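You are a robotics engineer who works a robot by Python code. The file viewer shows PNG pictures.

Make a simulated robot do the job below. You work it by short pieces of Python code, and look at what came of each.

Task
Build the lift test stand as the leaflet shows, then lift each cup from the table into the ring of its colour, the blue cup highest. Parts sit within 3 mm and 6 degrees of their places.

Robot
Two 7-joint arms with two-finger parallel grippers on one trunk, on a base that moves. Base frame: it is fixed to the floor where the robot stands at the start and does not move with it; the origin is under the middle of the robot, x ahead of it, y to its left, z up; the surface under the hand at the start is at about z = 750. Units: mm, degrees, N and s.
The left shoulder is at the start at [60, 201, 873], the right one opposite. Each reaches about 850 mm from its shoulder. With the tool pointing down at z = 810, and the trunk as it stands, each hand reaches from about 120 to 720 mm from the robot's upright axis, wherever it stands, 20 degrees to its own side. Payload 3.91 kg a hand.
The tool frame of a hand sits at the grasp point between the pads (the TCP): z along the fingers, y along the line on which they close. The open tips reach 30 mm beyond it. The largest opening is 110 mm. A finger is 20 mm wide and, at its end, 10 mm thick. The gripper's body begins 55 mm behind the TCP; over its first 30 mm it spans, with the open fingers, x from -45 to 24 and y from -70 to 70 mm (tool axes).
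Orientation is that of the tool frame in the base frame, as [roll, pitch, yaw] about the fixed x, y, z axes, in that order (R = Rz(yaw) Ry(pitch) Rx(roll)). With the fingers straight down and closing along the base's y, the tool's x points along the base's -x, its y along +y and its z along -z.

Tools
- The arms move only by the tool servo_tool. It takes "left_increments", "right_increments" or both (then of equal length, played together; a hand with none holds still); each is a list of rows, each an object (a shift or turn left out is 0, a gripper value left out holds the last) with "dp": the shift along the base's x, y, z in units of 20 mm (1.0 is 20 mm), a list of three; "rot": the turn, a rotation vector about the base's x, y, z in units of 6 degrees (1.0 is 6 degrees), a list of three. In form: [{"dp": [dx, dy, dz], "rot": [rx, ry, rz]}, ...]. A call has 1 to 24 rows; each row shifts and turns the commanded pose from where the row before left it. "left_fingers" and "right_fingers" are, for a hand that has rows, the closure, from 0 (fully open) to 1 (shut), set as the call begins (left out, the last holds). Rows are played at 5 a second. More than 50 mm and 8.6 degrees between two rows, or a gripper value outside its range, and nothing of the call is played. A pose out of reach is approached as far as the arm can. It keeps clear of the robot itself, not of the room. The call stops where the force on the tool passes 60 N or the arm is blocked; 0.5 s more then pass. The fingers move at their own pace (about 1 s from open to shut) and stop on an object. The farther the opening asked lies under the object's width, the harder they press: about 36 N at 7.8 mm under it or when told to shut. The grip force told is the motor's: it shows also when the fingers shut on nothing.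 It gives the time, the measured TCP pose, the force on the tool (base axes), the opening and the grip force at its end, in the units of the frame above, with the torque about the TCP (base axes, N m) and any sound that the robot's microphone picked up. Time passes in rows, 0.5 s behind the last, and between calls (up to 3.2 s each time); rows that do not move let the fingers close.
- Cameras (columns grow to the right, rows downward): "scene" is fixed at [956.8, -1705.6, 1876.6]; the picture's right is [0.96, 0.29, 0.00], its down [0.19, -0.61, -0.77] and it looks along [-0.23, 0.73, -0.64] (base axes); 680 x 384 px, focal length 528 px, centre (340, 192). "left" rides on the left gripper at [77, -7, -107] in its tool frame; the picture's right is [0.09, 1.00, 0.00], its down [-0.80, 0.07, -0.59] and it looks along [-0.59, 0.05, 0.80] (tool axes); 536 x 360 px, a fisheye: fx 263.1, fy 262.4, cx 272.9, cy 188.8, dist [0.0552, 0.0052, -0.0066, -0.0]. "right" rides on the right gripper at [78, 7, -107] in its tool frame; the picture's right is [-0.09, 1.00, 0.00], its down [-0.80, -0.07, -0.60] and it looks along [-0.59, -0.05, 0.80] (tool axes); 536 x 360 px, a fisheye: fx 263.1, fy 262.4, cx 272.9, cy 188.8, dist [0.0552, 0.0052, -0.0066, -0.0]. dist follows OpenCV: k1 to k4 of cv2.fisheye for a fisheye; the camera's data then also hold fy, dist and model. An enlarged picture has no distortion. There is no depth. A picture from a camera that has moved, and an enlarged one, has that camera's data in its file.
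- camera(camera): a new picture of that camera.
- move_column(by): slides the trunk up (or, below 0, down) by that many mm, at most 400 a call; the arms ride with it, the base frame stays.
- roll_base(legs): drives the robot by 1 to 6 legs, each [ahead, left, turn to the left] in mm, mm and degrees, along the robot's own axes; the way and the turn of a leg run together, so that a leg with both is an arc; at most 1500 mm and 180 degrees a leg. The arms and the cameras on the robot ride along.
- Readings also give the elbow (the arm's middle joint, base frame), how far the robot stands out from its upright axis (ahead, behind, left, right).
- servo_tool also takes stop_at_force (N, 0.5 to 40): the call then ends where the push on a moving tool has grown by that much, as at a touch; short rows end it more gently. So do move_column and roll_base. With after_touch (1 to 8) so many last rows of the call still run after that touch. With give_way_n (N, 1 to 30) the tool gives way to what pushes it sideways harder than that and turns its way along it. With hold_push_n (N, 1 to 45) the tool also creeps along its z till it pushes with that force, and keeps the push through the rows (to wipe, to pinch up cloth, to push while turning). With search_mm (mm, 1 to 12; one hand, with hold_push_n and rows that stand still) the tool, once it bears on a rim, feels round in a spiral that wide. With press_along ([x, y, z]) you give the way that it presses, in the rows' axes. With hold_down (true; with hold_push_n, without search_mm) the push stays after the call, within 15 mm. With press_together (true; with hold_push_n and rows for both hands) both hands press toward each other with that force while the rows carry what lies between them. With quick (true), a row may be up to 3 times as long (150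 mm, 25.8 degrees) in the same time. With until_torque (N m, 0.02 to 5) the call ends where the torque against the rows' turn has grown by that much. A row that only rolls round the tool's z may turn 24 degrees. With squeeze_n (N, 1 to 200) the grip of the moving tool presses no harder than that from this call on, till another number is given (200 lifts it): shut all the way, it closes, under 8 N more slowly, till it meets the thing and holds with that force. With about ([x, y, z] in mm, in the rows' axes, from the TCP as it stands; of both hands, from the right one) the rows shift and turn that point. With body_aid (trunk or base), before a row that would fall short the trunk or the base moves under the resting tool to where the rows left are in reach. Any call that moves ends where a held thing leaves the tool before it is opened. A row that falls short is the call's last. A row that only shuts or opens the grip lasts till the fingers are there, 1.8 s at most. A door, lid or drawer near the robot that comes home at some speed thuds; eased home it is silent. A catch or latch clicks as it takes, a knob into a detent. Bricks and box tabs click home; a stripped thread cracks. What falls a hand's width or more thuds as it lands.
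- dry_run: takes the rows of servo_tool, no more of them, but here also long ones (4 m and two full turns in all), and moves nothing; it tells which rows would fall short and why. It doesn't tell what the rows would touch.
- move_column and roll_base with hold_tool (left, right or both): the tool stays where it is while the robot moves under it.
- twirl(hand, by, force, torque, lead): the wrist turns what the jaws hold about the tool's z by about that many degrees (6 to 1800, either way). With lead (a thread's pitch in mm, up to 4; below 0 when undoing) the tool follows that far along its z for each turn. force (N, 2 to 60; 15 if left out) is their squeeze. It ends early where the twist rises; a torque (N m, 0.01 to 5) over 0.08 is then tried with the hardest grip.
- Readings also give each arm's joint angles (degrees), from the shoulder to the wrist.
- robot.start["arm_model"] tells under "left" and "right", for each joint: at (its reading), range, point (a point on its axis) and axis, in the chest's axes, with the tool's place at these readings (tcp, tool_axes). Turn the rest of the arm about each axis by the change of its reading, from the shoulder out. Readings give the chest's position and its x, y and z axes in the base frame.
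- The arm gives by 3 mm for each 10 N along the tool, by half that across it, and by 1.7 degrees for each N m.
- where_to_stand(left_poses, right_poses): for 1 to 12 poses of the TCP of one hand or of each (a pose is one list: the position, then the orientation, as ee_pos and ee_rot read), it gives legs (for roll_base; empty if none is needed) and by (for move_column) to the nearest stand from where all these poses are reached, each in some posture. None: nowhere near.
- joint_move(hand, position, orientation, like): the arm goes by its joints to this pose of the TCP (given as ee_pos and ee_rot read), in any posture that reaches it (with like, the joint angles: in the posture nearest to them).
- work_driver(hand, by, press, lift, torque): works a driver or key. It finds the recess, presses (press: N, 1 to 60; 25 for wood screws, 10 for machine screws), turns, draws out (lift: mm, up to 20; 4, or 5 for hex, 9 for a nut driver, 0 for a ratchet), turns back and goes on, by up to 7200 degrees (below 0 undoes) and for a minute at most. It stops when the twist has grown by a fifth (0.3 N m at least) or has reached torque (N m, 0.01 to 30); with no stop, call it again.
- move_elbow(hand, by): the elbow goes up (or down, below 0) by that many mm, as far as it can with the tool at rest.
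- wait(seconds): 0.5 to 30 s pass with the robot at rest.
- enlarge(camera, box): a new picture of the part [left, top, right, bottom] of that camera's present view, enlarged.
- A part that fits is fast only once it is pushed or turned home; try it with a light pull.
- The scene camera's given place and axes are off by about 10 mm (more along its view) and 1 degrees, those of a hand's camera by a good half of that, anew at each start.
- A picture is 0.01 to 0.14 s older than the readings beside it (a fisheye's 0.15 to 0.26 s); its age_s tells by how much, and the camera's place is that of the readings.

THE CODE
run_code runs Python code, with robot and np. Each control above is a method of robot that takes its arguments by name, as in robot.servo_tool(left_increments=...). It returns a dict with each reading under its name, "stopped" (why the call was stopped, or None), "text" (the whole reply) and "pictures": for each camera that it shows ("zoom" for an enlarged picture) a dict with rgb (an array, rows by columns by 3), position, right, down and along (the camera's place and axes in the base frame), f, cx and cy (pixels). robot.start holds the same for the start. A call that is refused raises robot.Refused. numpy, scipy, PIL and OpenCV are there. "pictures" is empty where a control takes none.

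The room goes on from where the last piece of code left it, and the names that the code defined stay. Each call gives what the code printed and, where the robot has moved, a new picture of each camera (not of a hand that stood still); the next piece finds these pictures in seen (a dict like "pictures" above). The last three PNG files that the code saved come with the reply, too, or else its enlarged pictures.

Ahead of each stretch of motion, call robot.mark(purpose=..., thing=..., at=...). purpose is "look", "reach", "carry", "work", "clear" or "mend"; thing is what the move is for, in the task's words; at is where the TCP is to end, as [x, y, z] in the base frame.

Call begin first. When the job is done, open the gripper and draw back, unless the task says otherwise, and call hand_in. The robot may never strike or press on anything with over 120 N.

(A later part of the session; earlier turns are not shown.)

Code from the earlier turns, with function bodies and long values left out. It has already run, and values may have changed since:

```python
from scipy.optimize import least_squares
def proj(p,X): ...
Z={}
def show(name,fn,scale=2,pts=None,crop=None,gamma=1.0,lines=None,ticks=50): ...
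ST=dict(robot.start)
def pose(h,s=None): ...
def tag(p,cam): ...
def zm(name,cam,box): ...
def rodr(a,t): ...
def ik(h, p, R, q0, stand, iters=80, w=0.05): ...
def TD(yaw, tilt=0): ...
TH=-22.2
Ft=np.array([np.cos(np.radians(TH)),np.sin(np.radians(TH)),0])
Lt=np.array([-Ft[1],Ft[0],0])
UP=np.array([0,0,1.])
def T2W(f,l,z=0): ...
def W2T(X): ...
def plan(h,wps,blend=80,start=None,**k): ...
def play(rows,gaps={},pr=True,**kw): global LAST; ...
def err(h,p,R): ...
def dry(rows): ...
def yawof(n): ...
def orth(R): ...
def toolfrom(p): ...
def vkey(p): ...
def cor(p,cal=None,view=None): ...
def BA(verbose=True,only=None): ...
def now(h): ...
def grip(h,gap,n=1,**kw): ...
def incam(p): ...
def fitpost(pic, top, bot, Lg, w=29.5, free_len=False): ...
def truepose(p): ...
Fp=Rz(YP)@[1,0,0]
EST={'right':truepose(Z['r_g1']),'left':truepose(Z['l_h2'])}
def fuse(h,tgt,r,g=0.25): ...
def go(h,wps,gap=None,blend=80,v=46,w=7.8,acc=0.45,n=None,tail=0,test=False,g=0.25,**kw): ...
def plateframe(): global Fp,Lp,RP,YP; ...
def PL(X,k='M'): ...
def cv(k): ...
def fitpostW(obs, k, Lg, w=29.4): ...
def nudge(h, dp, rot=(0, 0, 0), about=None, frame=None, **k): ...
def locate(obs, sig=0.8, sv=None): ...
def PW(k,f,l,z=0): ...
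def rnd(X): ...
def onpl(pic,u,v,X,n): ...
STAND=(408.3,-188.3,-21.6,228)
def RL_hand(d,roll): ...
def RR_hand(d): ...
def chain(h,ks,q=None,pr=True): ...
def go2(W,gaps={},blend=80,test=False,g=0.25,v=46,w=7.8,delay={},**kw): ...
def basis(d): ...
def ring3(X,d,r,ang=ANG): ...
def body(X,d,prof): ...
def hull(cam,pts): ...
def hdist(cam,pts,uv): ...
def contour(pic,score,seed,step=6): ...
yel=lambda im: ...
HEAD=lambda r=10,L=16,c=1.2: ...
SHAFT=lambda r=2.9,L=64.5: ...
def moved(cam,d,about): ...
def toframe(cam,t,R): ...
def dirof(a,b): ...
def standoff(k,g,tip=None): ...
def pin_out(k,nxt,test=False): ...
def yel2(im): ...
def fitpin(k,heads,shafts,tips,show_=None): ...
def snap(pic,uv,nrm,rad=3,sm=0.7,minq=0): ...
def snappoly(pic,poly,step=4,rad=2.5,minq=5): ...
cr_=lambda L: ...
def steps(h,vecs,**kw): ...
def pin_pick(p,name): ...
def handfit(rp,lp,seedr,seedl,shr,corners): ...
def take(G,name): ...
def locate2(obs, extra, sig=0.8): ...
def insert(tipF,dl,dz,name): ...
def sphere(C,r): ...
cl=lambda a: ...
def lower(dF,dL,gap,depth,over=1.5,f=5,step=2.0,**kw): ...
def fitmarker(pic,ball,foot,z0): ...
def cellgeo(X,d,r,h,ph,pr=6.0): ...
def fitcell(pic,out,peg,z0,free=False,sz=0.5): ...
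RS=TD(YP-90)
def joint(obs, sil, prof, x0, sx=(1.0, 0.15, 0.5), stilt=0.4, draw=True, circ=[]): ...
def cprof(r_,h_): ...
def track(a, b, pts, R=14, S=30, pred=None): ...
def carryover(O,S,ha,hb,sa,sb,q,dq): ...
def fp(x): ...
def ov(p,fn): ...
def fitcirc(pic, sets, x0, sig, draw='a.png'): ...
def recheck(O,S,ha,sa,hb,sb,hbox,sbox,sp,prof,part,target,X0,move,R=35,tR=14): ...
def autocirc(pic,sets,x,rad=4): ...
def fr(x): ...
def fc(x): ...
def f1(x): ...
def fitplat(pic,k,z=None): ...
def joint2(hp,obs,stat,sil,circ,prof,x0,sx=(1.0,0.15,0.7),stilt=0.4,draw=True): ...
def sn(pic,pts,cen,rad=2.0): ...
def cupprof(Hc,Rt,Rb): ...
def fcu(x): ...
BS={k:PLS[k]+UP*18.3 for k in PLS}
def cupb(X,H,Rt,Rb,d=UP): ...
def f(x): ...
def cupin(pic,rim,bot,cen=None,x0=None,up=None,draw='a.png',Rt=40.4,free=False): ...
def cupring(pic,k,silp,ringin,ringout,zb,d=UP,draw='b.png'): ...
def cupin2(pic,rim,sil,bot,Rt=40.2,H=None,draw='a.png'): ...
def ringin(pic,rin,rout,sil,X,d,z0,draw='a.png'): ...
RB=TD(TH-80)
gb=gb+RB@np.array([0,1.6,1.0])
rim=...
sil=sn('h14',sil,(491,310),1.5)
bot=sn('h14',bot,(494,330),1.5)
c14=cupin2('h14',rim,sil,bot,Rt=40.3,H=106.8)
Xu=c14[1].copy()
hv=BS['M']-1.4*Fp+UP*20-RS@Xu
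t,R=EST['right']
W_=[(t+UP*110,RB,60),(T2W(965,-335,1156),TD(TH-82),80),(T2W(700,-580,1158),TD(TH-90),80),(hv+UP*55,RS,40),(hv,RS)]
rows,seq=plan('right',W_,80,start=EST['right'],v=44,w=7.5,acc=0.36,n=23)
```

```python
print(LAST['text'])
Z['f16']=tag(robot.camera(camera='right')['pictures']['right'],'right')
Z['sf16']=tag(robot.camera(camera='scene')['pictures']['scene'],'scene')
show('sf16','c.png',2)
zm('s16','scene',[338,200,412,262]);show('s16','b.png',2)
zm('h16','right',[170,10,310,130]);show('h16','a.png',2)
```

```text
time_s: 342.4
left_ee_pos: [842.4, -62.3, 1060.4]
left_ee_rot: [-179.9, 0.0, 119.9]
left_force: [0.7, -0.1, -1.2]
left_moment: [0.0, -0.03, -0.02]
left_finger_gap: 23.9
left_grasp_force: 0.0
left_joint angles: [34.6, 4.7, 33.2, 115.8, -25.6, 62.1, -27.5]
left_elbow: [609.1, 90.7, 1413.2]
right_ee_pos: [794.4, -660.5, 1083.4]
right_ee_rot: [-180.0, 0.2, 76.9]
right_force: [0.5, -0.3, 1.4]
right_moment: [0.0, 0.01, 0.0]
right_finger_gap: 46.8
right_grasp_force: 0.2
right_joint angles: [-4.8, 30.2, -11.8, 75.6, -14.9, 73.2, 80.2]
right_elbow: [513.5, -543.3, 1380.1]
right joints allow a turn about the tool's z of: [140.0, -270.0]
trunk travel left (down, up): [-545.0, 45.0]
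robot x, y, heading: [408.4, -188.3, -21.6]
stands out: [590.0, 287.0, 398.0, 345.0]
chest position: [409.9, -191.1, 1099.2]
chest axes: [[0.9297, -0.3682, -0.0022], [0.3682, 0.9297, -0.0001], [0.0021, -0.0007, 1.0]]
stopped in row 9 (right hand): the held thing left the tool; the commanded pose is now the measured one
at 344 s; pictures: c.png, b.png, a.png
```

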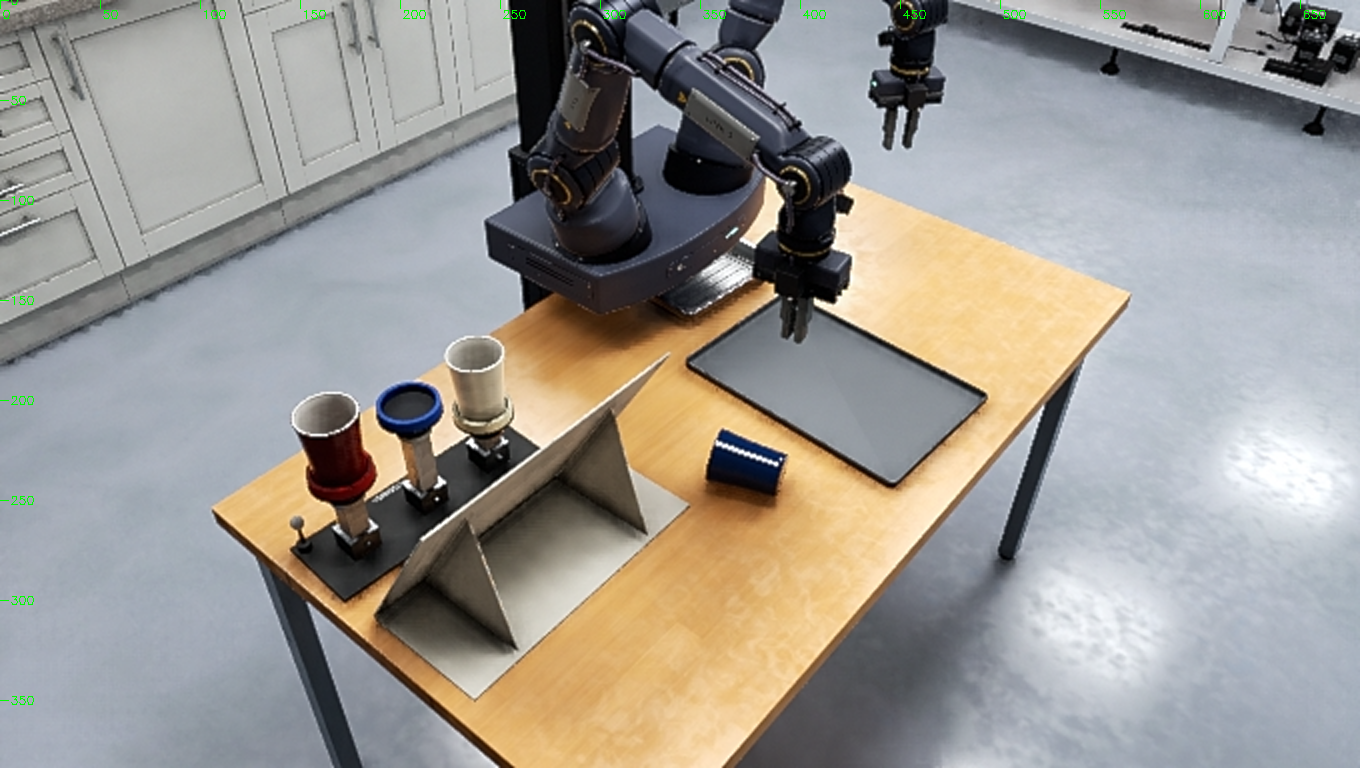

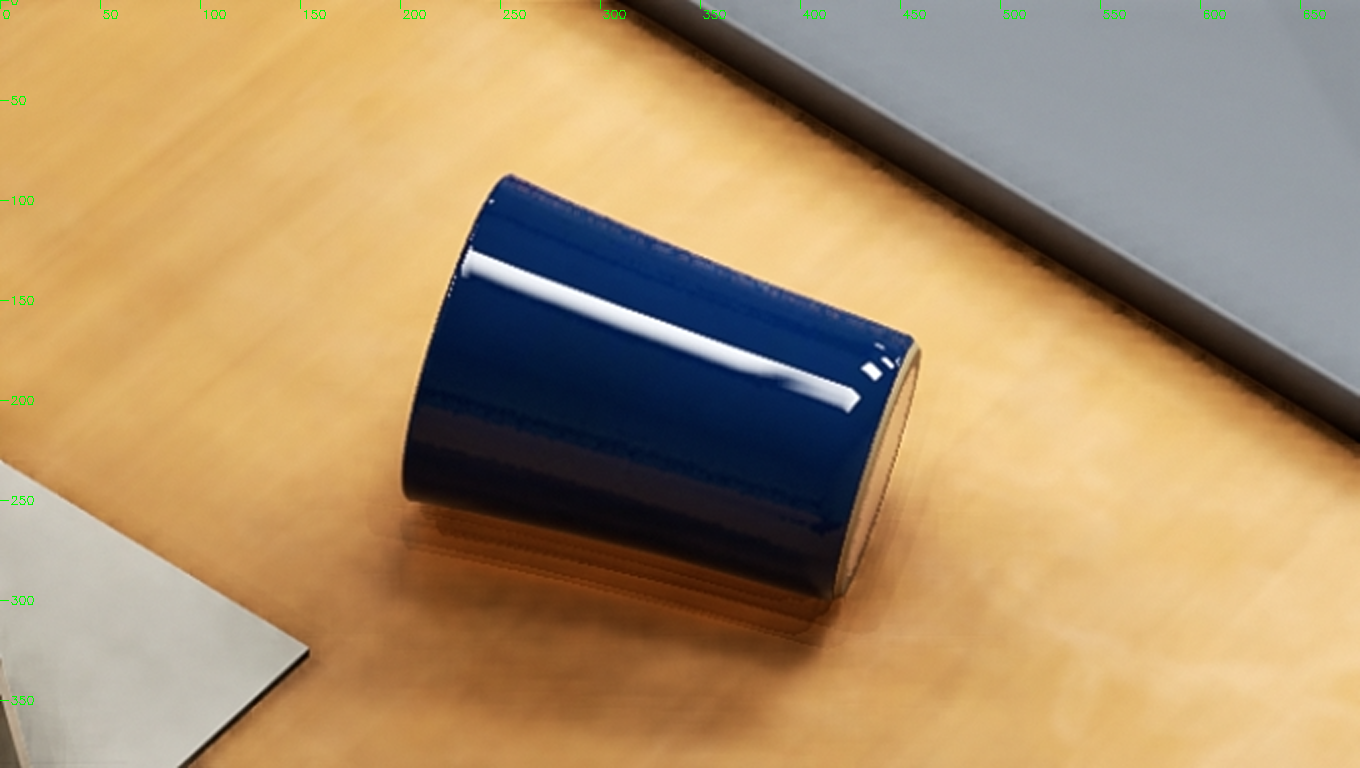

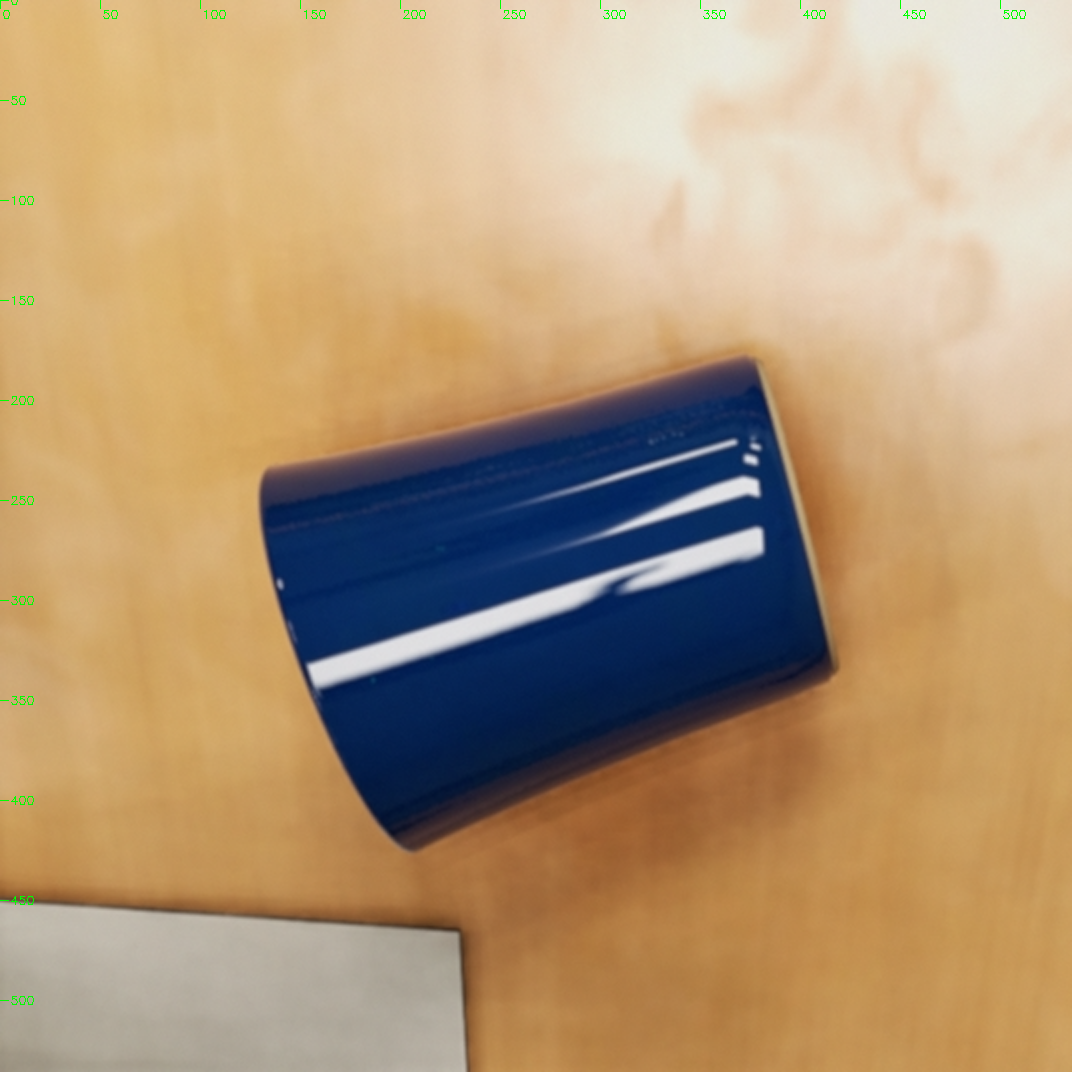

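```python
CH=106.8;RT=40.3;RBs=33.6
HA=np.arctan((RT-RBs)/(CH-1.5-8))
def lying(x):
    # x: f,l of the base centre, heading (table frame, deg) of base->rim
    h=np.cos(np.radians(x[2]))*Ft+np.sin(np.radians(x[2]))*Lt
    d=h*np.cos(HA)+UP*np.sin(HA);X=T2W(x[0],x[1],750.5+(RBs-8*np.tan(HA))*np.cos(HA));return X,d
ss=[(510,174),(492,190),(455,270),(420,370),(403,460),(404,492),(412,501),(520,525),(700,568),(828,599),(843,597),(875,535),(905,440),(921,355),(912,336),(800,293),(650,231)]
sh=[(268,468),(259,490),(275,580),(315,700),(365,795),(400,845),(415,851),(600,765),(830,680),(837,665),(812,540),(785,425),(758,360),(745,356),(520,415)]
cs=cv('s16');ch=cv('h16')
def f(x):
    X,d=lying(x);B=cupb(X,CH,RT,RBs,d)[0];B2=cupb(X+x[3:6],CH,RT,RBs,d)[0]
    return np.r_[hdist(ch,B,np.array(sh)/2)/1.,hdist(cs,B2,np.array(ss)/2)/1.,x[3:6]/2]
s=least_squares(f,[985,-290,200,0,0,0],loss='soft_l1');x=s.x;print(x.round(1).tolist(),s.fun.round(1).tolist())
XL,dL=lying(x);xl=x.copy();print('base',W2T(XL).round(1),'rim',W2T(XL+dL*CH).round(1),np.degrees(HA))
zm('s17','scene',[338,200,412,262]);zm('h17','right',[170,10,310,130]);print(Z['s17'].get('age_s'))
show('h17','a.png',2,lines=[cl(hull(ch,cupb(XL,CH,RT,RBs,dL)[0])[1])]);show('s17','b.png',2,lines=[cl(hull(cs,cupb(XL+x[3:6],CH,RT,RBs,dL)[0])[1])])
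print(STAND)
```

```text
[980.4, -293.1, 199.3, -0.3, 2.3, -0.7] [0.4, -0.5, -2.8, -3.0, -4.5, -2.0, 0.3, -6.6, -3.5, -2.1, -0.9, -0.1, -1.9, -1.3, -3.8, 1.1, -0.2, -1.4, -0.3, -0.7, -0.1, 0.9, -0.6, -1.5, -1.6, -0.2, 0.2, -0.2, -1.0, -0.9, -1.9, -0.5, -0.1, 1.2, -0.4]
base [ 980.4 -293.1  783.5] rim [ 879.9 -328.3  790.8] 3.939123397465564
0.05
(408.3, -188.3, -21.6, 228)
at 344 s; pictures: a.png, b.png
```

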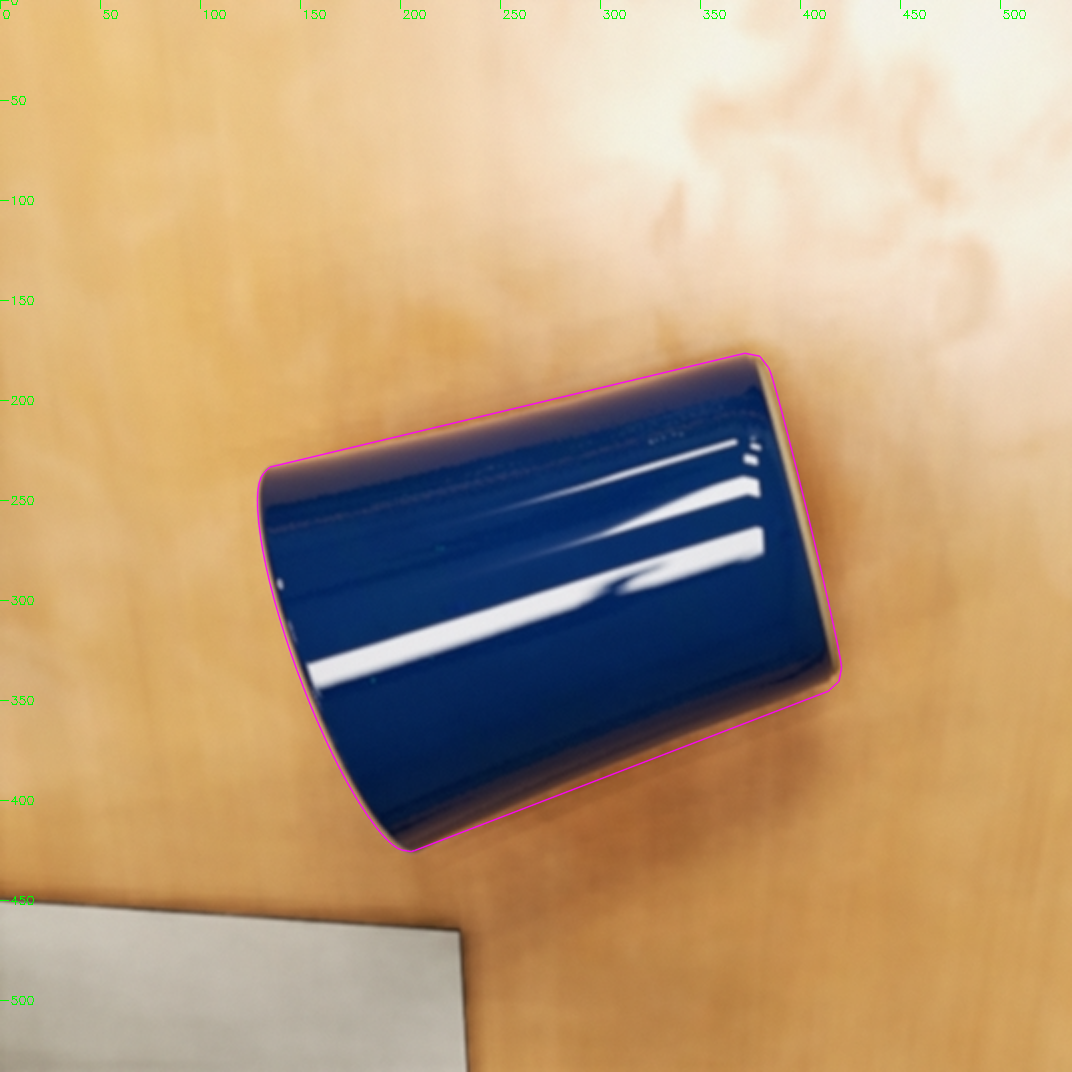

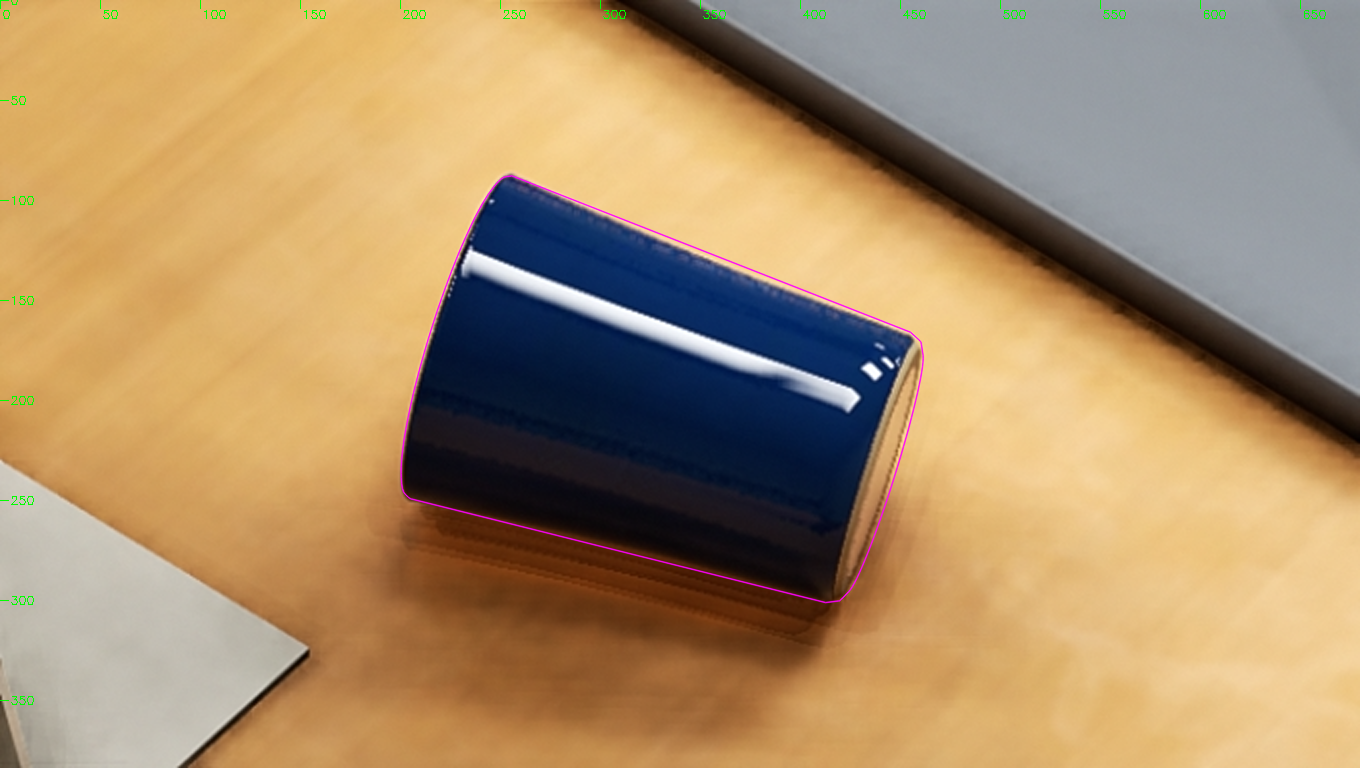

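```python
RBs=33.0;HA=np.arctan((RT-RBs)/(CH-1.5-8));XL,dL=lying(xl[:3]+[-0.5,1.0,0])
def boxp(x,y,z,n=5): return np.array([(a,b,c) for a in np.linspace(*x,n) for b in np.linspace(*y,n if y[1]-y[0]<60 else 9) for c in np.linspace(*z,n)])
def handpts(gap):
    g=gap/2
    P_=[boxp((-10,10),(g,g+10),(5,30),3),boxp((-10,10),(-g-10,-g),(5,30),3),boxp((-11,11),(g,g+16),(-55,5),3),boxp((-11,11),(-g-16,-g),(-55,5),3),
        boxp((-26,26),(-72,72),(-125,-55)),boxp((-48,-20),(-25,25),(-115,-55)),boxp((50,108),(-22,35),(-140,-88))]
    a=np.linspace(0,2*np.pi,12,endpoint=False)
    P_+=[np.c_[48*np.cos(a),48*np.sin(a),np.full(12,z)] for z in (-130,-160,-190,-220,-250)]
    return np.vstack(P_)
RT2=np.c_[Ft,Lt,UP]
def w2t(P_): return (np.atleast_2d(P_)-T2W(0,0,0))@RT2
def dleaf(P_):
    q=w2t(P_);u=np.array([148,0,261.5]);Ln=np.linalg.norm(u);u=u/Ln;o=np.array([705,0,750.5])
    s=np.clip((q-o)@u,0,Ln);l=np.clip(q[:,1],-817,-400);c=o+s[:,None]*u+l[:,None]*[0,1,0];return np.linalg.norm(q-c,axis=1)
def dcyl(P_,X,r,z0,z1):
    h=np.linalg.norm((P_-X)[:,:2],axis=1)-r;v=np.maximum(z0-P_[:,2],P_[:,2]-z1);return np.where((h<0)&(v<0),np.maximum(h,v),np.hypot(np.maximum(h,0),np.maximum(v,0)))
def clear(t,R,gap,pts=None,cup=None):
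    P_=t+handpts(gap)@R.T;o={}
    if pts is not None:
        fa=np.array([pts[3]+(pts[5]-pts[3])*s for s in np.linspace(0,1,8)]);o['forearm']=min(dleaf(fa).min(),dcyl(fa,BS['L'],41,750,964).min())-55
    o['leaf']=dleaf(P_).min();o['cream']=dcyl(P_,BS['L'],41,750,964).min();o['red']=dcyl(P_,BS['R'],41,750,1004).min();o['ringM']=dcyl(P_,BS['M'],44,750,948).min();o['table']=P_[:,2].min()-750.5
    if cup is not None:
        C_=t+cup@R.T;o['cup']=min(dleaf(C_).min(),dcyl(C_,BS['L'],41,750,964).min(),dcyl(C_,BS['R'],41,750,1004).min())
    return {k:int(round(v)) for k,v in o.items()}
q0=np.array(ST['right_joint angles'])
hd=TH+xl[2]-360
for lam in (15,25,35):
  for nm,Rg_ in (('A',TD(hd,-lam)),('B',TD(hd+180,lam))):
    tg=XL+dL*(CH-42)-Rg_[:,2]*14
    q,e,m,pts=ik('right',tg,Rg_,q0,STAND);print(lam,nm,W2T(tg).round(),'err %.1f m %.0f'%(e,m),q.round().tolist(),clear(tg,Rg_,104,pts))
    al=90-np.degrees(HA)-lam
    for fh in (-180,-150,-120,-90,-60,-30,0):
        Rp_=TD(TH+fh,al) if nm=='A' else TD(TH+fh+180,-al)
        tp=BS['M']+UP*(CH-42)-Rp_[:,2]*14
        best=None
        for qi in ([40,20,-40,90,20,60,0],[40,20,-40,90,-60,60,100],[40,20,-40,90,80,60,-100]):
            q2,e2,m2,p2=ik('right',tp,Rp_,np.array(qi,float),STAND)
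            if best is None or (e2-0.01*m2)<(best[1]-0.01*best[2]): best=(q2,e2,m2,p2)
        q2,e2,m2,p2=best
        print('      place',fh,'err %.1f m %.0f'%(e2,m2),q2.round().tolist(),clear(tp,Rp_,90,p2))
```

```text
15 A [ 916. -315.  801.] err 0.0 m 45 [5.0, 50.0, -22.0, 107.0, 49.0, 9.0, 94.0] {'forearm': 15, 'leaf': 20, 'cream': 233, 'red': 407, 'ringM': 317, 'table': 19}
      place -180 err 0.0 m 31 [18.0, 69.0, -83.0, 73.0, -4.0, 84.0, 109.0] {'forearm': 19, 'leaf': 24, 'cream': 32, 'red': 14, 'ringM': 39, 'table': 183}
      place -150 err 0.0 m 53 [2.0, 62.0, -79.0, 99.0, -27.0, 51.0, 119.0] {'forearm': 37, 'leaf': 33, 'cream': 36, 'red': 19, 'ringM': 39, 'table': 183}
      place -120 err 0.0 m 30 [-7.0, 79.0, -96.0, 122.0, -1.0, 4.0, 88.0] {'forearm': 78, 'leaf': 79, 'cream': -4, 'red': 42, 'ringM': 39, 'table': 183}
      place -90 err 0.0 m 15 [2.0, 53.0, -84.0, 137.0, 7.0, -49.0, 48.0] {'forearm': 66, 'leaf': 146, 'cream': -24, 'red': 62, 'ringM': 39, 'table': 183}
      place -60 err 0.0 m 16 [29.0, 41.0, -78.0, 136.0, 148.0, 85.0, -139.0] {'forearm': 84, 'leaf': 156, 'cream': -3, 'red': 37, 'ringM': 39, 'table': 183}
      place -30 err 0.0 m 19 [74.0, 24.0, -39.0, 119.0, 105.0, 84.0, -153.0] {'forearm': 126, 'leaf': 170, 'cream': 34, 'red': 16, 'ringM': 39, 'table': 183}
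      place 0 err 0.0 m 26 [-35.0, -43.0, -121.0, 95.0, -138.0, -63.0, 50.0] {'forearm': 174, 'leaf': 192, 'cream': 30, 'red': 12, 'ringM': 39, 'table': 183}
15 B [ 916. -315.  801.] err 0.0 m 45 [20.0, 48.0, -3.0, 107.0, -46.0, 9.0, 2.0] {'forearm': 13, 'leaf': 19, 'cream': 190, 'red': 381, 'ringM': 277, 'table': 19}
      place -180 err 0.0 m 30 [20.0, 61.0, -70.0, 73.0, -16.0, 85.0, -62.0] {'forearm': 19, 'leaf': 24, 'cream': 32, 'red': 14, 'ringM': 39, 'table': 228}
      place -150 err 0.0 m 53 [4.0, 56.0, -72.0, 99.0, -37.0, 54.0, -54.0] {'forearm': 37, 'leaf': 36, 'cream': 36, 'red': 19, 'ringM': 39, 'table': 228}
      place -120 err 0.0 m 30 [-7.0, 76.0, -93.0, 122.0, -47.0, 5.0, -47.0] {'forearm': 78, 'leaf': 99, 'cream': 15, 'red': 42, 'ringM': 39, 'table': 228}
      place -90 err 0.0 m 15 [2.0, 74.0, -95.0, 137.0, -6.0, -49.0, -102.0] {'forearm': 66, 'leaf': 146, 'cream': 15, 'red': 62, 'ringM': 39, 'table': 228}
      place -60 err 0.0 m 16 [-22.0, -60.0, -90.0, 136.0, -2.0, -40.0, 112.0] {'forearm': 84, 'leaf': 156, 'cream': 15, 'red': 37, 'ringM': 39, 'table': 228}
      place -30 err 0.0 m 33 [81.0, 22.0, -29.0, 119.0, 103.0, 81.0, 26.0] {'forearm': 126, 'leaf': 170, 'cream': 34, 'red': 16, 'ringM': 39, 'table': 228}
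      place 0 err 0.0 m 22 [94.0, 30.0, -17.0, 95.0, 76.0, 93.0, 32.0] {'forearm': 174, 'leaf': 192, 'cream': 30, 'red': 12, 'ringM': 39, 'table': 228}
25 A [ 913. -315.  800.] err 0.0 m 40 [34.0, 48.0, 10.0, 112.0, 40.0, -8.0, 87.0] {'forearm': 1, 'leaf': 9, 'cream': 190, 'red': 376, 'ringM': 278, 'table': 18}
      place -180 err 0.0 m 35 [17.0, 63.0, -83.0, 76.0, -0.0, 80.0, 108.0] {'forearm': 57, 'leaf': 38, 'cream': 30, 'red': 14, 'ringM': 37, 'table': 207}
      place -150 err 0.0 m 52 [3.0, 50.0, -74.0, 100.0, -31.0, 50.0, 118.0] {'forearm': 71, 'leaf': 44, 'cream': 38, 'red': 18, 'ringM': 37, 'table': 207}
      place -120 err 0.0 m 31 [-8.0, 63.0, -94.0, 121.0, -12.0, 6.0, 88.0] {'forearm': 102, 'leaf': 93, 'cream': 6, 'red': 42, 'ringM': 37, 'table': 207}
      place -90 err 0.0 m 18 [-3.0, 47.0, -92.0, 134.0, -11.0, -36.0, 56.0] {'forearm': 94, 'leaf': 153, 'cream': -7, 'red': 62, 'ringM': 37, 'table': 207}
      place -60 err 0.0 m 19 [20.0, 41.0, -91.0, 133.0, 136.0, 74.0, -129.0] {'forearm': 107, 'leaf': 156, 'cream': 8, 'red': 36, 'ringM': 37, 'table': 207}
      place -30 err 0.0 m 34 [-18.0, -35.0, -104.0, 118.0, -110.0, -28.0, 41.0] {'forearm': 141, 'leaf': 171, 'cream': 36, 'red': 16, 'ringM': 37, 'table': 207}
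      place 0 err 0.0 m 29 [90.0, 25.0, -18.0, 96.0, 70.0, 85.0, -143.0] {'forearm': 182, 'leaf': 194, 'cream': 28, 'red': 12, 'ringM': 37, 'table': 207}
25 B [ 913. -315.  800.] err 0.0 m 40 [17.0, 48.0, -12.0, 112.0, -53.0, -10.0, 9.0] {'forearm': 1, 'leaf': 9, 'cream': 172, 'red': 368, 'ringM': 262, 'table': 18}
      place -180 err 0.0 m 34 [20.0, 54.0, -68.0, 76.0, -14.0, 81.0, -62.0] {'forearm': 57, 'leaf': 65, 'cream': 30, 'red': 14, 'ringM': 37, 'table': 234}
      place -150 err 0.0 m 52 [4.0, 47.0, -71.0, 100.0, -35.0, 52.0, -60.0] {'forearm': 71, 'leaf': 79, 'cream': 38, 'red': 18, 'ringM': 37, 'table': 234}
      place -120 err 0.0 m 31 [-8.0, 58.0, -91.0, 121.0, -50.0, 9.0, -56.0] {'forearm': 102, 'leaf': 119, 'cream': 29, 'red': 42, 'ringM': 37, 'table': 234}
      place -90 err 0.0 m 18 [-1.0, 64.0, -100.0, 134.0, -27.0, -42.0, -97.0] {'forearm': 94, 'leaf': 153, 'cream': 29, 'red': 62, 'ringM': 37, 'table': 234}
      place -60 err 0.0 m 19 [45.0, 10.0, -49.0, 133.0, 138.0, 50.0, 22.0] {'forearm': 107, 'leaf': 156, 'cream': 29, 'red': 36, 'ringM': 37, 'table': 234}
      place -30 err 0.0 m 34 [72.0, 17.0, -36.0, 118.0, 97.0, 69.0, 34.0] {'forearm': 140, 'leaf': 171, 'cream': 36, 'red': 16, 'ringM': 37, 'table': 234}
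      place 0 err 0.0 m 28 [86.0, 26.0, -24.0, 96.0, 72.0, 87.0, 36.0] {'forearm': 182, 'leaf': 194, 'cream': 28, 'red': 12, 'ringM': 37, 'table': 234}
35 A [ 911. -316.  799.] err 0.0 m 36 [58.0, 55.0, 32.0, 116.0, 28.0, -18.0, 82.0] {'forearm': -4, 'leaf': 4, 'cream': 152, 'red': 348, 'ringM': 245, 'table': 18}
      place -180 err 0.0 m 39 [16.0, 56.0, -81.0, 79.0, 3.0, 76.0, 106.0] {'forearm': 95, 'leaf': 53, 'cream': 28, 'red': 14, 'ringM': 35, 'table': 232}
      place -150 err 0.0 m 52 [6.0, 37.0, -67.0, 100.0, -34.0, 51.0, 116.0] {'forearm': 108, 'leaf': 60, 'cream': 40, 'red': 19, 'ringM': 35, 'table': 232}
      place -120 err 0.0 m 34 [-9.0, 47.0, -91.0, 118.0, -22.0, 12.0, 88.0] {'forearm': 126, 'leaf': 109, 'cream': 22, 'red': 42, 'ringM': 35, 'table': 232}
      place -90 err 0.0 m 22 [-37.0, -37.0, -84.0, 130.0, -124.0, 62.0, 112.0] {'forearm': 122, 'leaf': 153, 'cream': 18, 'red': 62, 'ringM': 35, 'table': 232}
      place -60 err 0.0 m 23 [-20.0, -52.0, -77.0, 129.0, -125.0, 34.0, 73.0] {'forearm': 130, 'leaf': 157, 'cream': 25, 'red': 36, 'ringM': 35, 'table': 232}
      place -30 err 0.0 m 36 [-20.0, -23.0, -108.0, 116.0, -118.0, -29.0, 56.0] {'forearm': 155, 'leaf': 171, 'cream': 38, 'red': 16, 'ringM': 35, 'table': 232}
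      place 0 err 0.0 m 34 [83.0, 21.0, -23.0, 97.0, 64.0, 77.0, -138.0] {'forearm': 189, 'leaf': 192, 'cream': 27, 'red': 12, 'ringM': 35, 'table': 232}
35 B [ 911. -316.  799.] err 0.0 m 36 [7.0, 54.0, -29.0, 116.0, -53.0, -35.0, 13.0] {'forearm': -4, 'leaf': 4, 'cream': 152, 'red': 348, 'ringM': 245, 'table': 18}
      place -180 err 0.0 m 38 [20.0, 46.0, -65.0, 79.0, -12.0, 77.0, -63.0] {'forearm': 95, 'leaf': 100, 'cream': 28, 'red': 14, 'ringM': 35, 'table': 233}
      place -150 err 0.0 m 52 [18.0, 28.0, -46.0, 100.0, -50.0, 60.0, -53.0] {'forearm': 108, 'leaf': 115, 'cream': 40, 'red': 19, 'ringM': 35, 'table': 233}
      place -120 err 0.0 m 34 [-9.0, 39.0, -85.0, 118.0, -53.0, 17.0, -65.0] {'forearm': 126, 'leaf': 135, 'cream': 44, 'red': 42, 'ringM': 35, 'table': 233}
      place -90 err 0.0 m 22 [33.0, 4.0, -36.0, 130.0, -136.0, 29.0, -30.0] {'forearm': 121, 'leaf': 153, 'cream': 44, 'red': 62, 'ringM': 35, 'table': 233}
      place -60 err 0.0 m 23 [43.0, 3.0, -47.0, 129.0, 128.0, 29.0, 31.0] {'forearm': 129, 'leaf': 157, 'cream': 44, 'red': 36, 'ringM': 35, 'table': 233}
      place -30 err 0.0 m 36 [65.0, 12.0, -39.0, 116.0, 86.0, 57.0, 45.0] {'forearm': 155, 'leaf': 171, 'cream': 38, 'red': 16, 'ringM': 35, 'table': 233}
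      place 0 err 0.0 m 36 [78.0, 22.0, -30.0, 97.0, 67.0, 79.0, 41.0] {'forearm': 189, 'leaf': 192, 'cream': 27, 'red': 12, 'ringM': 35, 'table': 233}
at 344 s; pictures: none, as the robot has not moved
```

```python
def graspB(lam,psi,s0=40,z0=12,X=None,d=None):
    X=XL if X is None else X;d=dL if d is None else d
    hd=np.degrees(np.arctan2(d[1],d[0]))
    R=rodr(d,np.radians(psi))@TD(hd+180,lam);return X+d*(CH-s0)-R[:,2]*z0,R
for lam in (0,6,12,18,25):
    for psi in (0,8,14):
        tg,Rg_=graspB(lam,psi)
        q,e,m,pts=ik('right',tg,Rg_,np.array([8,45,-12,100,-20,25,0.]),STAND)
        q1,e1,m1,pts1=ik('right',tg+UP*120,Rg_,q,STAND)
        print(lam,psi,'wrist',W2T(pts[5]).round(),'elbow',W2T(pts[3]).round(),'m %.0f'%m,q.round().tolist(),clear(tg,Rg_,100,pts),clear(tg+UP*120,Rg_,100,pts1))
for lam in (6,12,18):
    al=90-np.degrees(HA)-lam
    for fh in (-145,-135,-125):
        Rp_=TD(TH+fh+180,-al);tp=BS['M']+UP*(CH-40)-Rp_[:,2]*12
        q2,e2,m2,p2=ik('right',tp,Rp_,np.array([10,40,-50,100,-30,40,-50.]),STAND)
        print(lam,'place',fh,'m %.0f'%m2,q2.round().tolist(),'wrist',W2T(p2[5]).round(),'elbow',W2T(p2[3]).round(),clear(tp,Rp_,90,p2))
# leaflet corner check
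cs=cv('sf16');ch=cv('f16')
C_=np.array([T2W(705,-400,750.5),T2W(853,-400,1012),T2W(853,-817,1012),T2W(705,-817,750.5)])
show('sf16','a.png',4,crop=(170,150,400,360),lines=[cl(proj(cs,C_))])
Ln_=np.vstack([np.linspace(C_[i],C_[(i+1)%4],30) for i in range(4)])
show('f16','b.png',2,lines=[proj(ch,Ln_)])
```

```text
0 0 wrist [ 917. -314. 1005.] elbow [ 773. -334. 1281.] m 54 [11.0, 52.0, -9.0, 98.0, -26.0, 28.0, -11.0] {'forearm': 44, 'leaf': 31, 'cream': 222, 'red': 406, 'ringM': 305, 'table': 19} {'forearm': 101, 'leaf': 37, 'cream': 227, 'red': 406, 'ringM': 311, 'table': 139}
0 8 wrist [ 907. -286. 1003.] elbow [ 784. -284. 1289.] m 51 [-0.0, 54.0, -19.0, 101.0, -31.0, 22.0, -2.0] {'forearm': 69, 'leaf': 48, 'cream': 227, 'red': 415, 'ringM': 312, 'table': 11} {'forearm': 113, 'leaf': 50, 'cream': 231, 'red': 415, 'ringM': 318, 'table': 131}
0 14 wrist [ 899. -265.  998.] elbow [ 790. -240. 1290.] m 49 [-9.0, 57.0, -27.0, 103.0, -34.0, 18.0, 7.0] {'forearm': 89, 'leaf': 57, 'cream': 230, 'red': 421, 'ringM': 318, 'table': 5} {'forearm': 123, 'leaf': 60, 'cream': 235, 'red': 422, 'ringM': 324, 'table': 125}
6 0 wrist [ 896. -322. 1004.] elbow [ 765. -344. 1286.] m 50 [12.0, 50.0, -9.0, 102.0, -27.0, 19.0, -13.0] {'forearm': 30, 'leaf': 25, 'cream': 208, 'red': 395, 'ringM': 292, 'table': 18} {'forearm': 88, 'leaf': 35, 'cream': 215, 'red': 397, 'ringM': 301, 'table': 138}
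6 8 wrist [ 886. -294. 1002.] elbow [ 779. -286. 1295.] m 47 [-0.0, 53.0, -21.0, 105.0, -32.0, 12.0, -2.0] {'forearm': 57, 'leaf': 41, 'cream': 214, 'red': 406, 'ringM': 303, 'table': 10} {'forearm': 101, 'leaf': 46, 'cream': 219, 'red': 406, 'ringM': 307, 'table': 130}
6 14 wrist [ 878. -273.  997.] elbow [ 788. -233. 1293.] m 45 [-10.0, 57.0, -31.0, 107.0, -35.0, 7.0, 7.0] {'forearm': 75, 'leaf': 50, 'cream': 220, 'red': 412, 'ringM': 308, 'table': 4} {'forearm': 112, 'leaf': 55, 'cream': 223, 'red': 412, 'ringM': 312, 'table': 124}
12 0 wrist [ 875. -329. 1000.] elbow [ 757. -355. 1288.] m 46 [15.0, 49.0, -8.0, 106.0, -27.0, 11.0, -14.0] {'forearm': 18, 'leaf': 20, 'cream': 195, 'red': 384, 'ringM': 281, 'table': 18} {'forearm': 76, 'leaf': 33, 'cream': 205, 'red': 386, 'ringM': 291, 'table': 138}
12 8 wrist [ 865. -302.  998.] elbow [ 777. -288. 1297.] m 43 [-0.0, 52.0, -23.0, 109.0, -32.0, 2.0, -3.0] {'forearm': 45, 'leaf': 34, 'cream': 201, 'red': 396, 'ringM': 290, 'table': 9} {'forearm': 90, 'leaf': 43, 'cream': 209, 'red': 397, 'ringM': 297, 'table': 129}
12 14 wrist [ 857. -282.  994.] elbow [ 789. -226. 1293.] m 41 [-12.0, 57.0, -35.0, 111.0, -33.0, -4.0, 5.0] {'forearm': 64, 'leaf': 44, 'cream': 206, 'red': 404, 'ringM': 298, 'table': 4} {'forearm': 101, 'leaf': 45, 'cream': 212, 'red': 404, 'ringM': 302, 'table': 124}
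18 0 wrist [ 854. -336.  994.] elbow [ 750. -369. 1287.] m 43 [18.0, 48.0, -7.0, 109.0, -29.0, 2.0, -15.0] {'forearm': 9, 'leaf': 16, 'cream': 183, 'red': 375, 'ringM': 271, 'table': 17} {'forearm': 65, 'leaf': 28, 'cream': 191, 'red': 376, 'ringM': 280, 'table': 137}
18 8 wrist [ 844. -310.  992.] elbow [ 777. -293. 1296.] m 40 [1.0, 52.0, -25.0, 112.0, -31.0, -7.0, -5.0] {'forearm': 35, 'leaf': 29, 'cream': 188, 'red': 386, 'ringM': 279, 'table': 9} {'forearm': 80, 'leaf': 30, 'cream': 197, 'red': 386, 'ringM': 288, 'table': 129}
18 14 wrist [ 837. -291.  988.] elbow [ 791. -226. 1290.] m 38 [-11.0, 58.0, -37.0, 114.0, -30.0, -14.0, 2.0] {'forearm': 54, 'leaf': 37, 'cream': 193, 'red': 393, 'ringM': 286, 'table': 3} {'forearm': 92, 'leaf': 35, 'cream': 201, 'red': 394, 'ringM': 292, 'table': 123}
25 0 wrist [ 831. -344.  984.] elbow [ 743. -387. 1281.] m 40 [23.0, 48.0, -5.0, 112.0, -31.0, -7.0, -16.0] {'forearm': 1, 'leaf': 9, 'cream': 171, 'red': 367, 'ringM': 261, 'table': 17} {'forearm': 55, 'leaf': 13, 'cream': 175, 'red': 367, 'ringM': 266, 'table': 137}
25 8 wrist [ 822. -320.  983.] elbow [ 777. -305. 1291.] m 37 [4.0, 52.0, -24.0, 115.0, -30.0, -18.0, -8.0] {'forearm': 26, 'leaf': 23, 'cream': 176, 'red': 375, 'ringM': 268, 'table': 9} {'forearm': 70, 'leaf': 16, 'cream': 180, 'red': 375, 'ringM': 273, 'table': 129}
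25 14 wrist [ 815. -301.  979.] elbow [ 794. -239. 1284.] m 35 [-8.0, 58.0, -36.0, 117.0, -27.0, -25.0, -4.0] {'forearm': 45, 'leaf': 30, 'cream': 180, 'red': 381, 'ringM': 273, 'table': 3} {'forearm': 82, 'leaf': 21, 'cream': 184, 'red': 381, 'ringM': 279, 'table': 123}
6 place -145 m 50 [5.0, 57.0, -67.0, 102.0, -51.0, 56.0, -41.0] wrist [ 781. -522. 1042.] elbow [ 794. -304. 1265.] {'forearm': 23, 'leaf': 13, 'cream': 25, 'red': 22, 'ringM': 36, 'table': 218}
6 place -135 m 42 [1.0, 58.0, -70.0, 110.0, -63.0, 47.0, -32.0] wrist [ 757. -493. 1042.] elbow [ 797. -283. 1269.] {'forearm': 43, 'leaf': 35, 'cream': 13, 'red': 28, 'ringM': 36, 'table': 218}
6 place -125 m 34 [-3.0, 62.0, -76.0, 118.0, -77.0, 35.0, -18.0] wrist [ 728. -469. 1042.] elbow [ 809. -257. 1256.] {'forearm': 64, 'leaf': 62, 'cream': 5, 'red': 37, 'ringM': 36, 'table': 218}
12 place -145 m 49 [5.0, 52.0, -66.0, 103.0, -51.0, 54.0, -44.0] wrist [ 777. -525. 1064.] elbow [ 776. -309. 1290.] {'forearm': 37, 'leaf': 31, 'cream': 28, 'red': 21, 'ringM': 41, 'table': 226}
12 place -135 m 41 [0.0, 52.0, -70.0, 111.0, -62.0, 44.0, -36.0] wrist [ 753. -497. 1064.] elbow [ 779. -289. 1295.] {'forearm': 57, 'leaf': 51, 'cream': 17, 'red': 28, 'ringM': 41, 'table': 226}
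12 place -125 m 34 [-4.0, 57.0, -77.0, 118.0, -76.0, 32.0, -24.0] wrist [ 725. -474. 1064.] elbow [ 793. -260. 1282.] {'forearm': 76, 'leaf': 77, 'cream': 12, 'red': 36, 'ringM': 41, 'table': 226}
18 place -145 m 49 [5.0, 47.0, -65.0, 103.0, -50.0, 53.0, -47.0] wrist [ 770. -529. 1086.] elbow [ 756. -316. 1313.] {'forearm': 56, 'leaf': 57, 'cream': 33, 'red': 20, 'ringM': 39, 'table': 234}
18 place -135 m 41 [0.0, 46.0, -69.0, 111.0, -61.0, 43.0, -41.0] wrist [ 748. -502. 1086.] elbow [ 756. -297. 1320.] {'forearm': 73, 'leaf': 71, 'cream': 23, 'red': 27, 'ringM': 39, 'table': 234}
18 place -125 m 34 [-5.0, 51.0, -77.0, 118.0, -74.0, 30.0, -31.0] wrist [ 721. -480. 1086.] elbow [ 771. -270. 1311.] {'forearm': 90, 'leaf': 95, 'cream': 20, 'red': 36, 'ringM': 39, 'table': 234}
at 344 s; pictures: a.png, b.png
```

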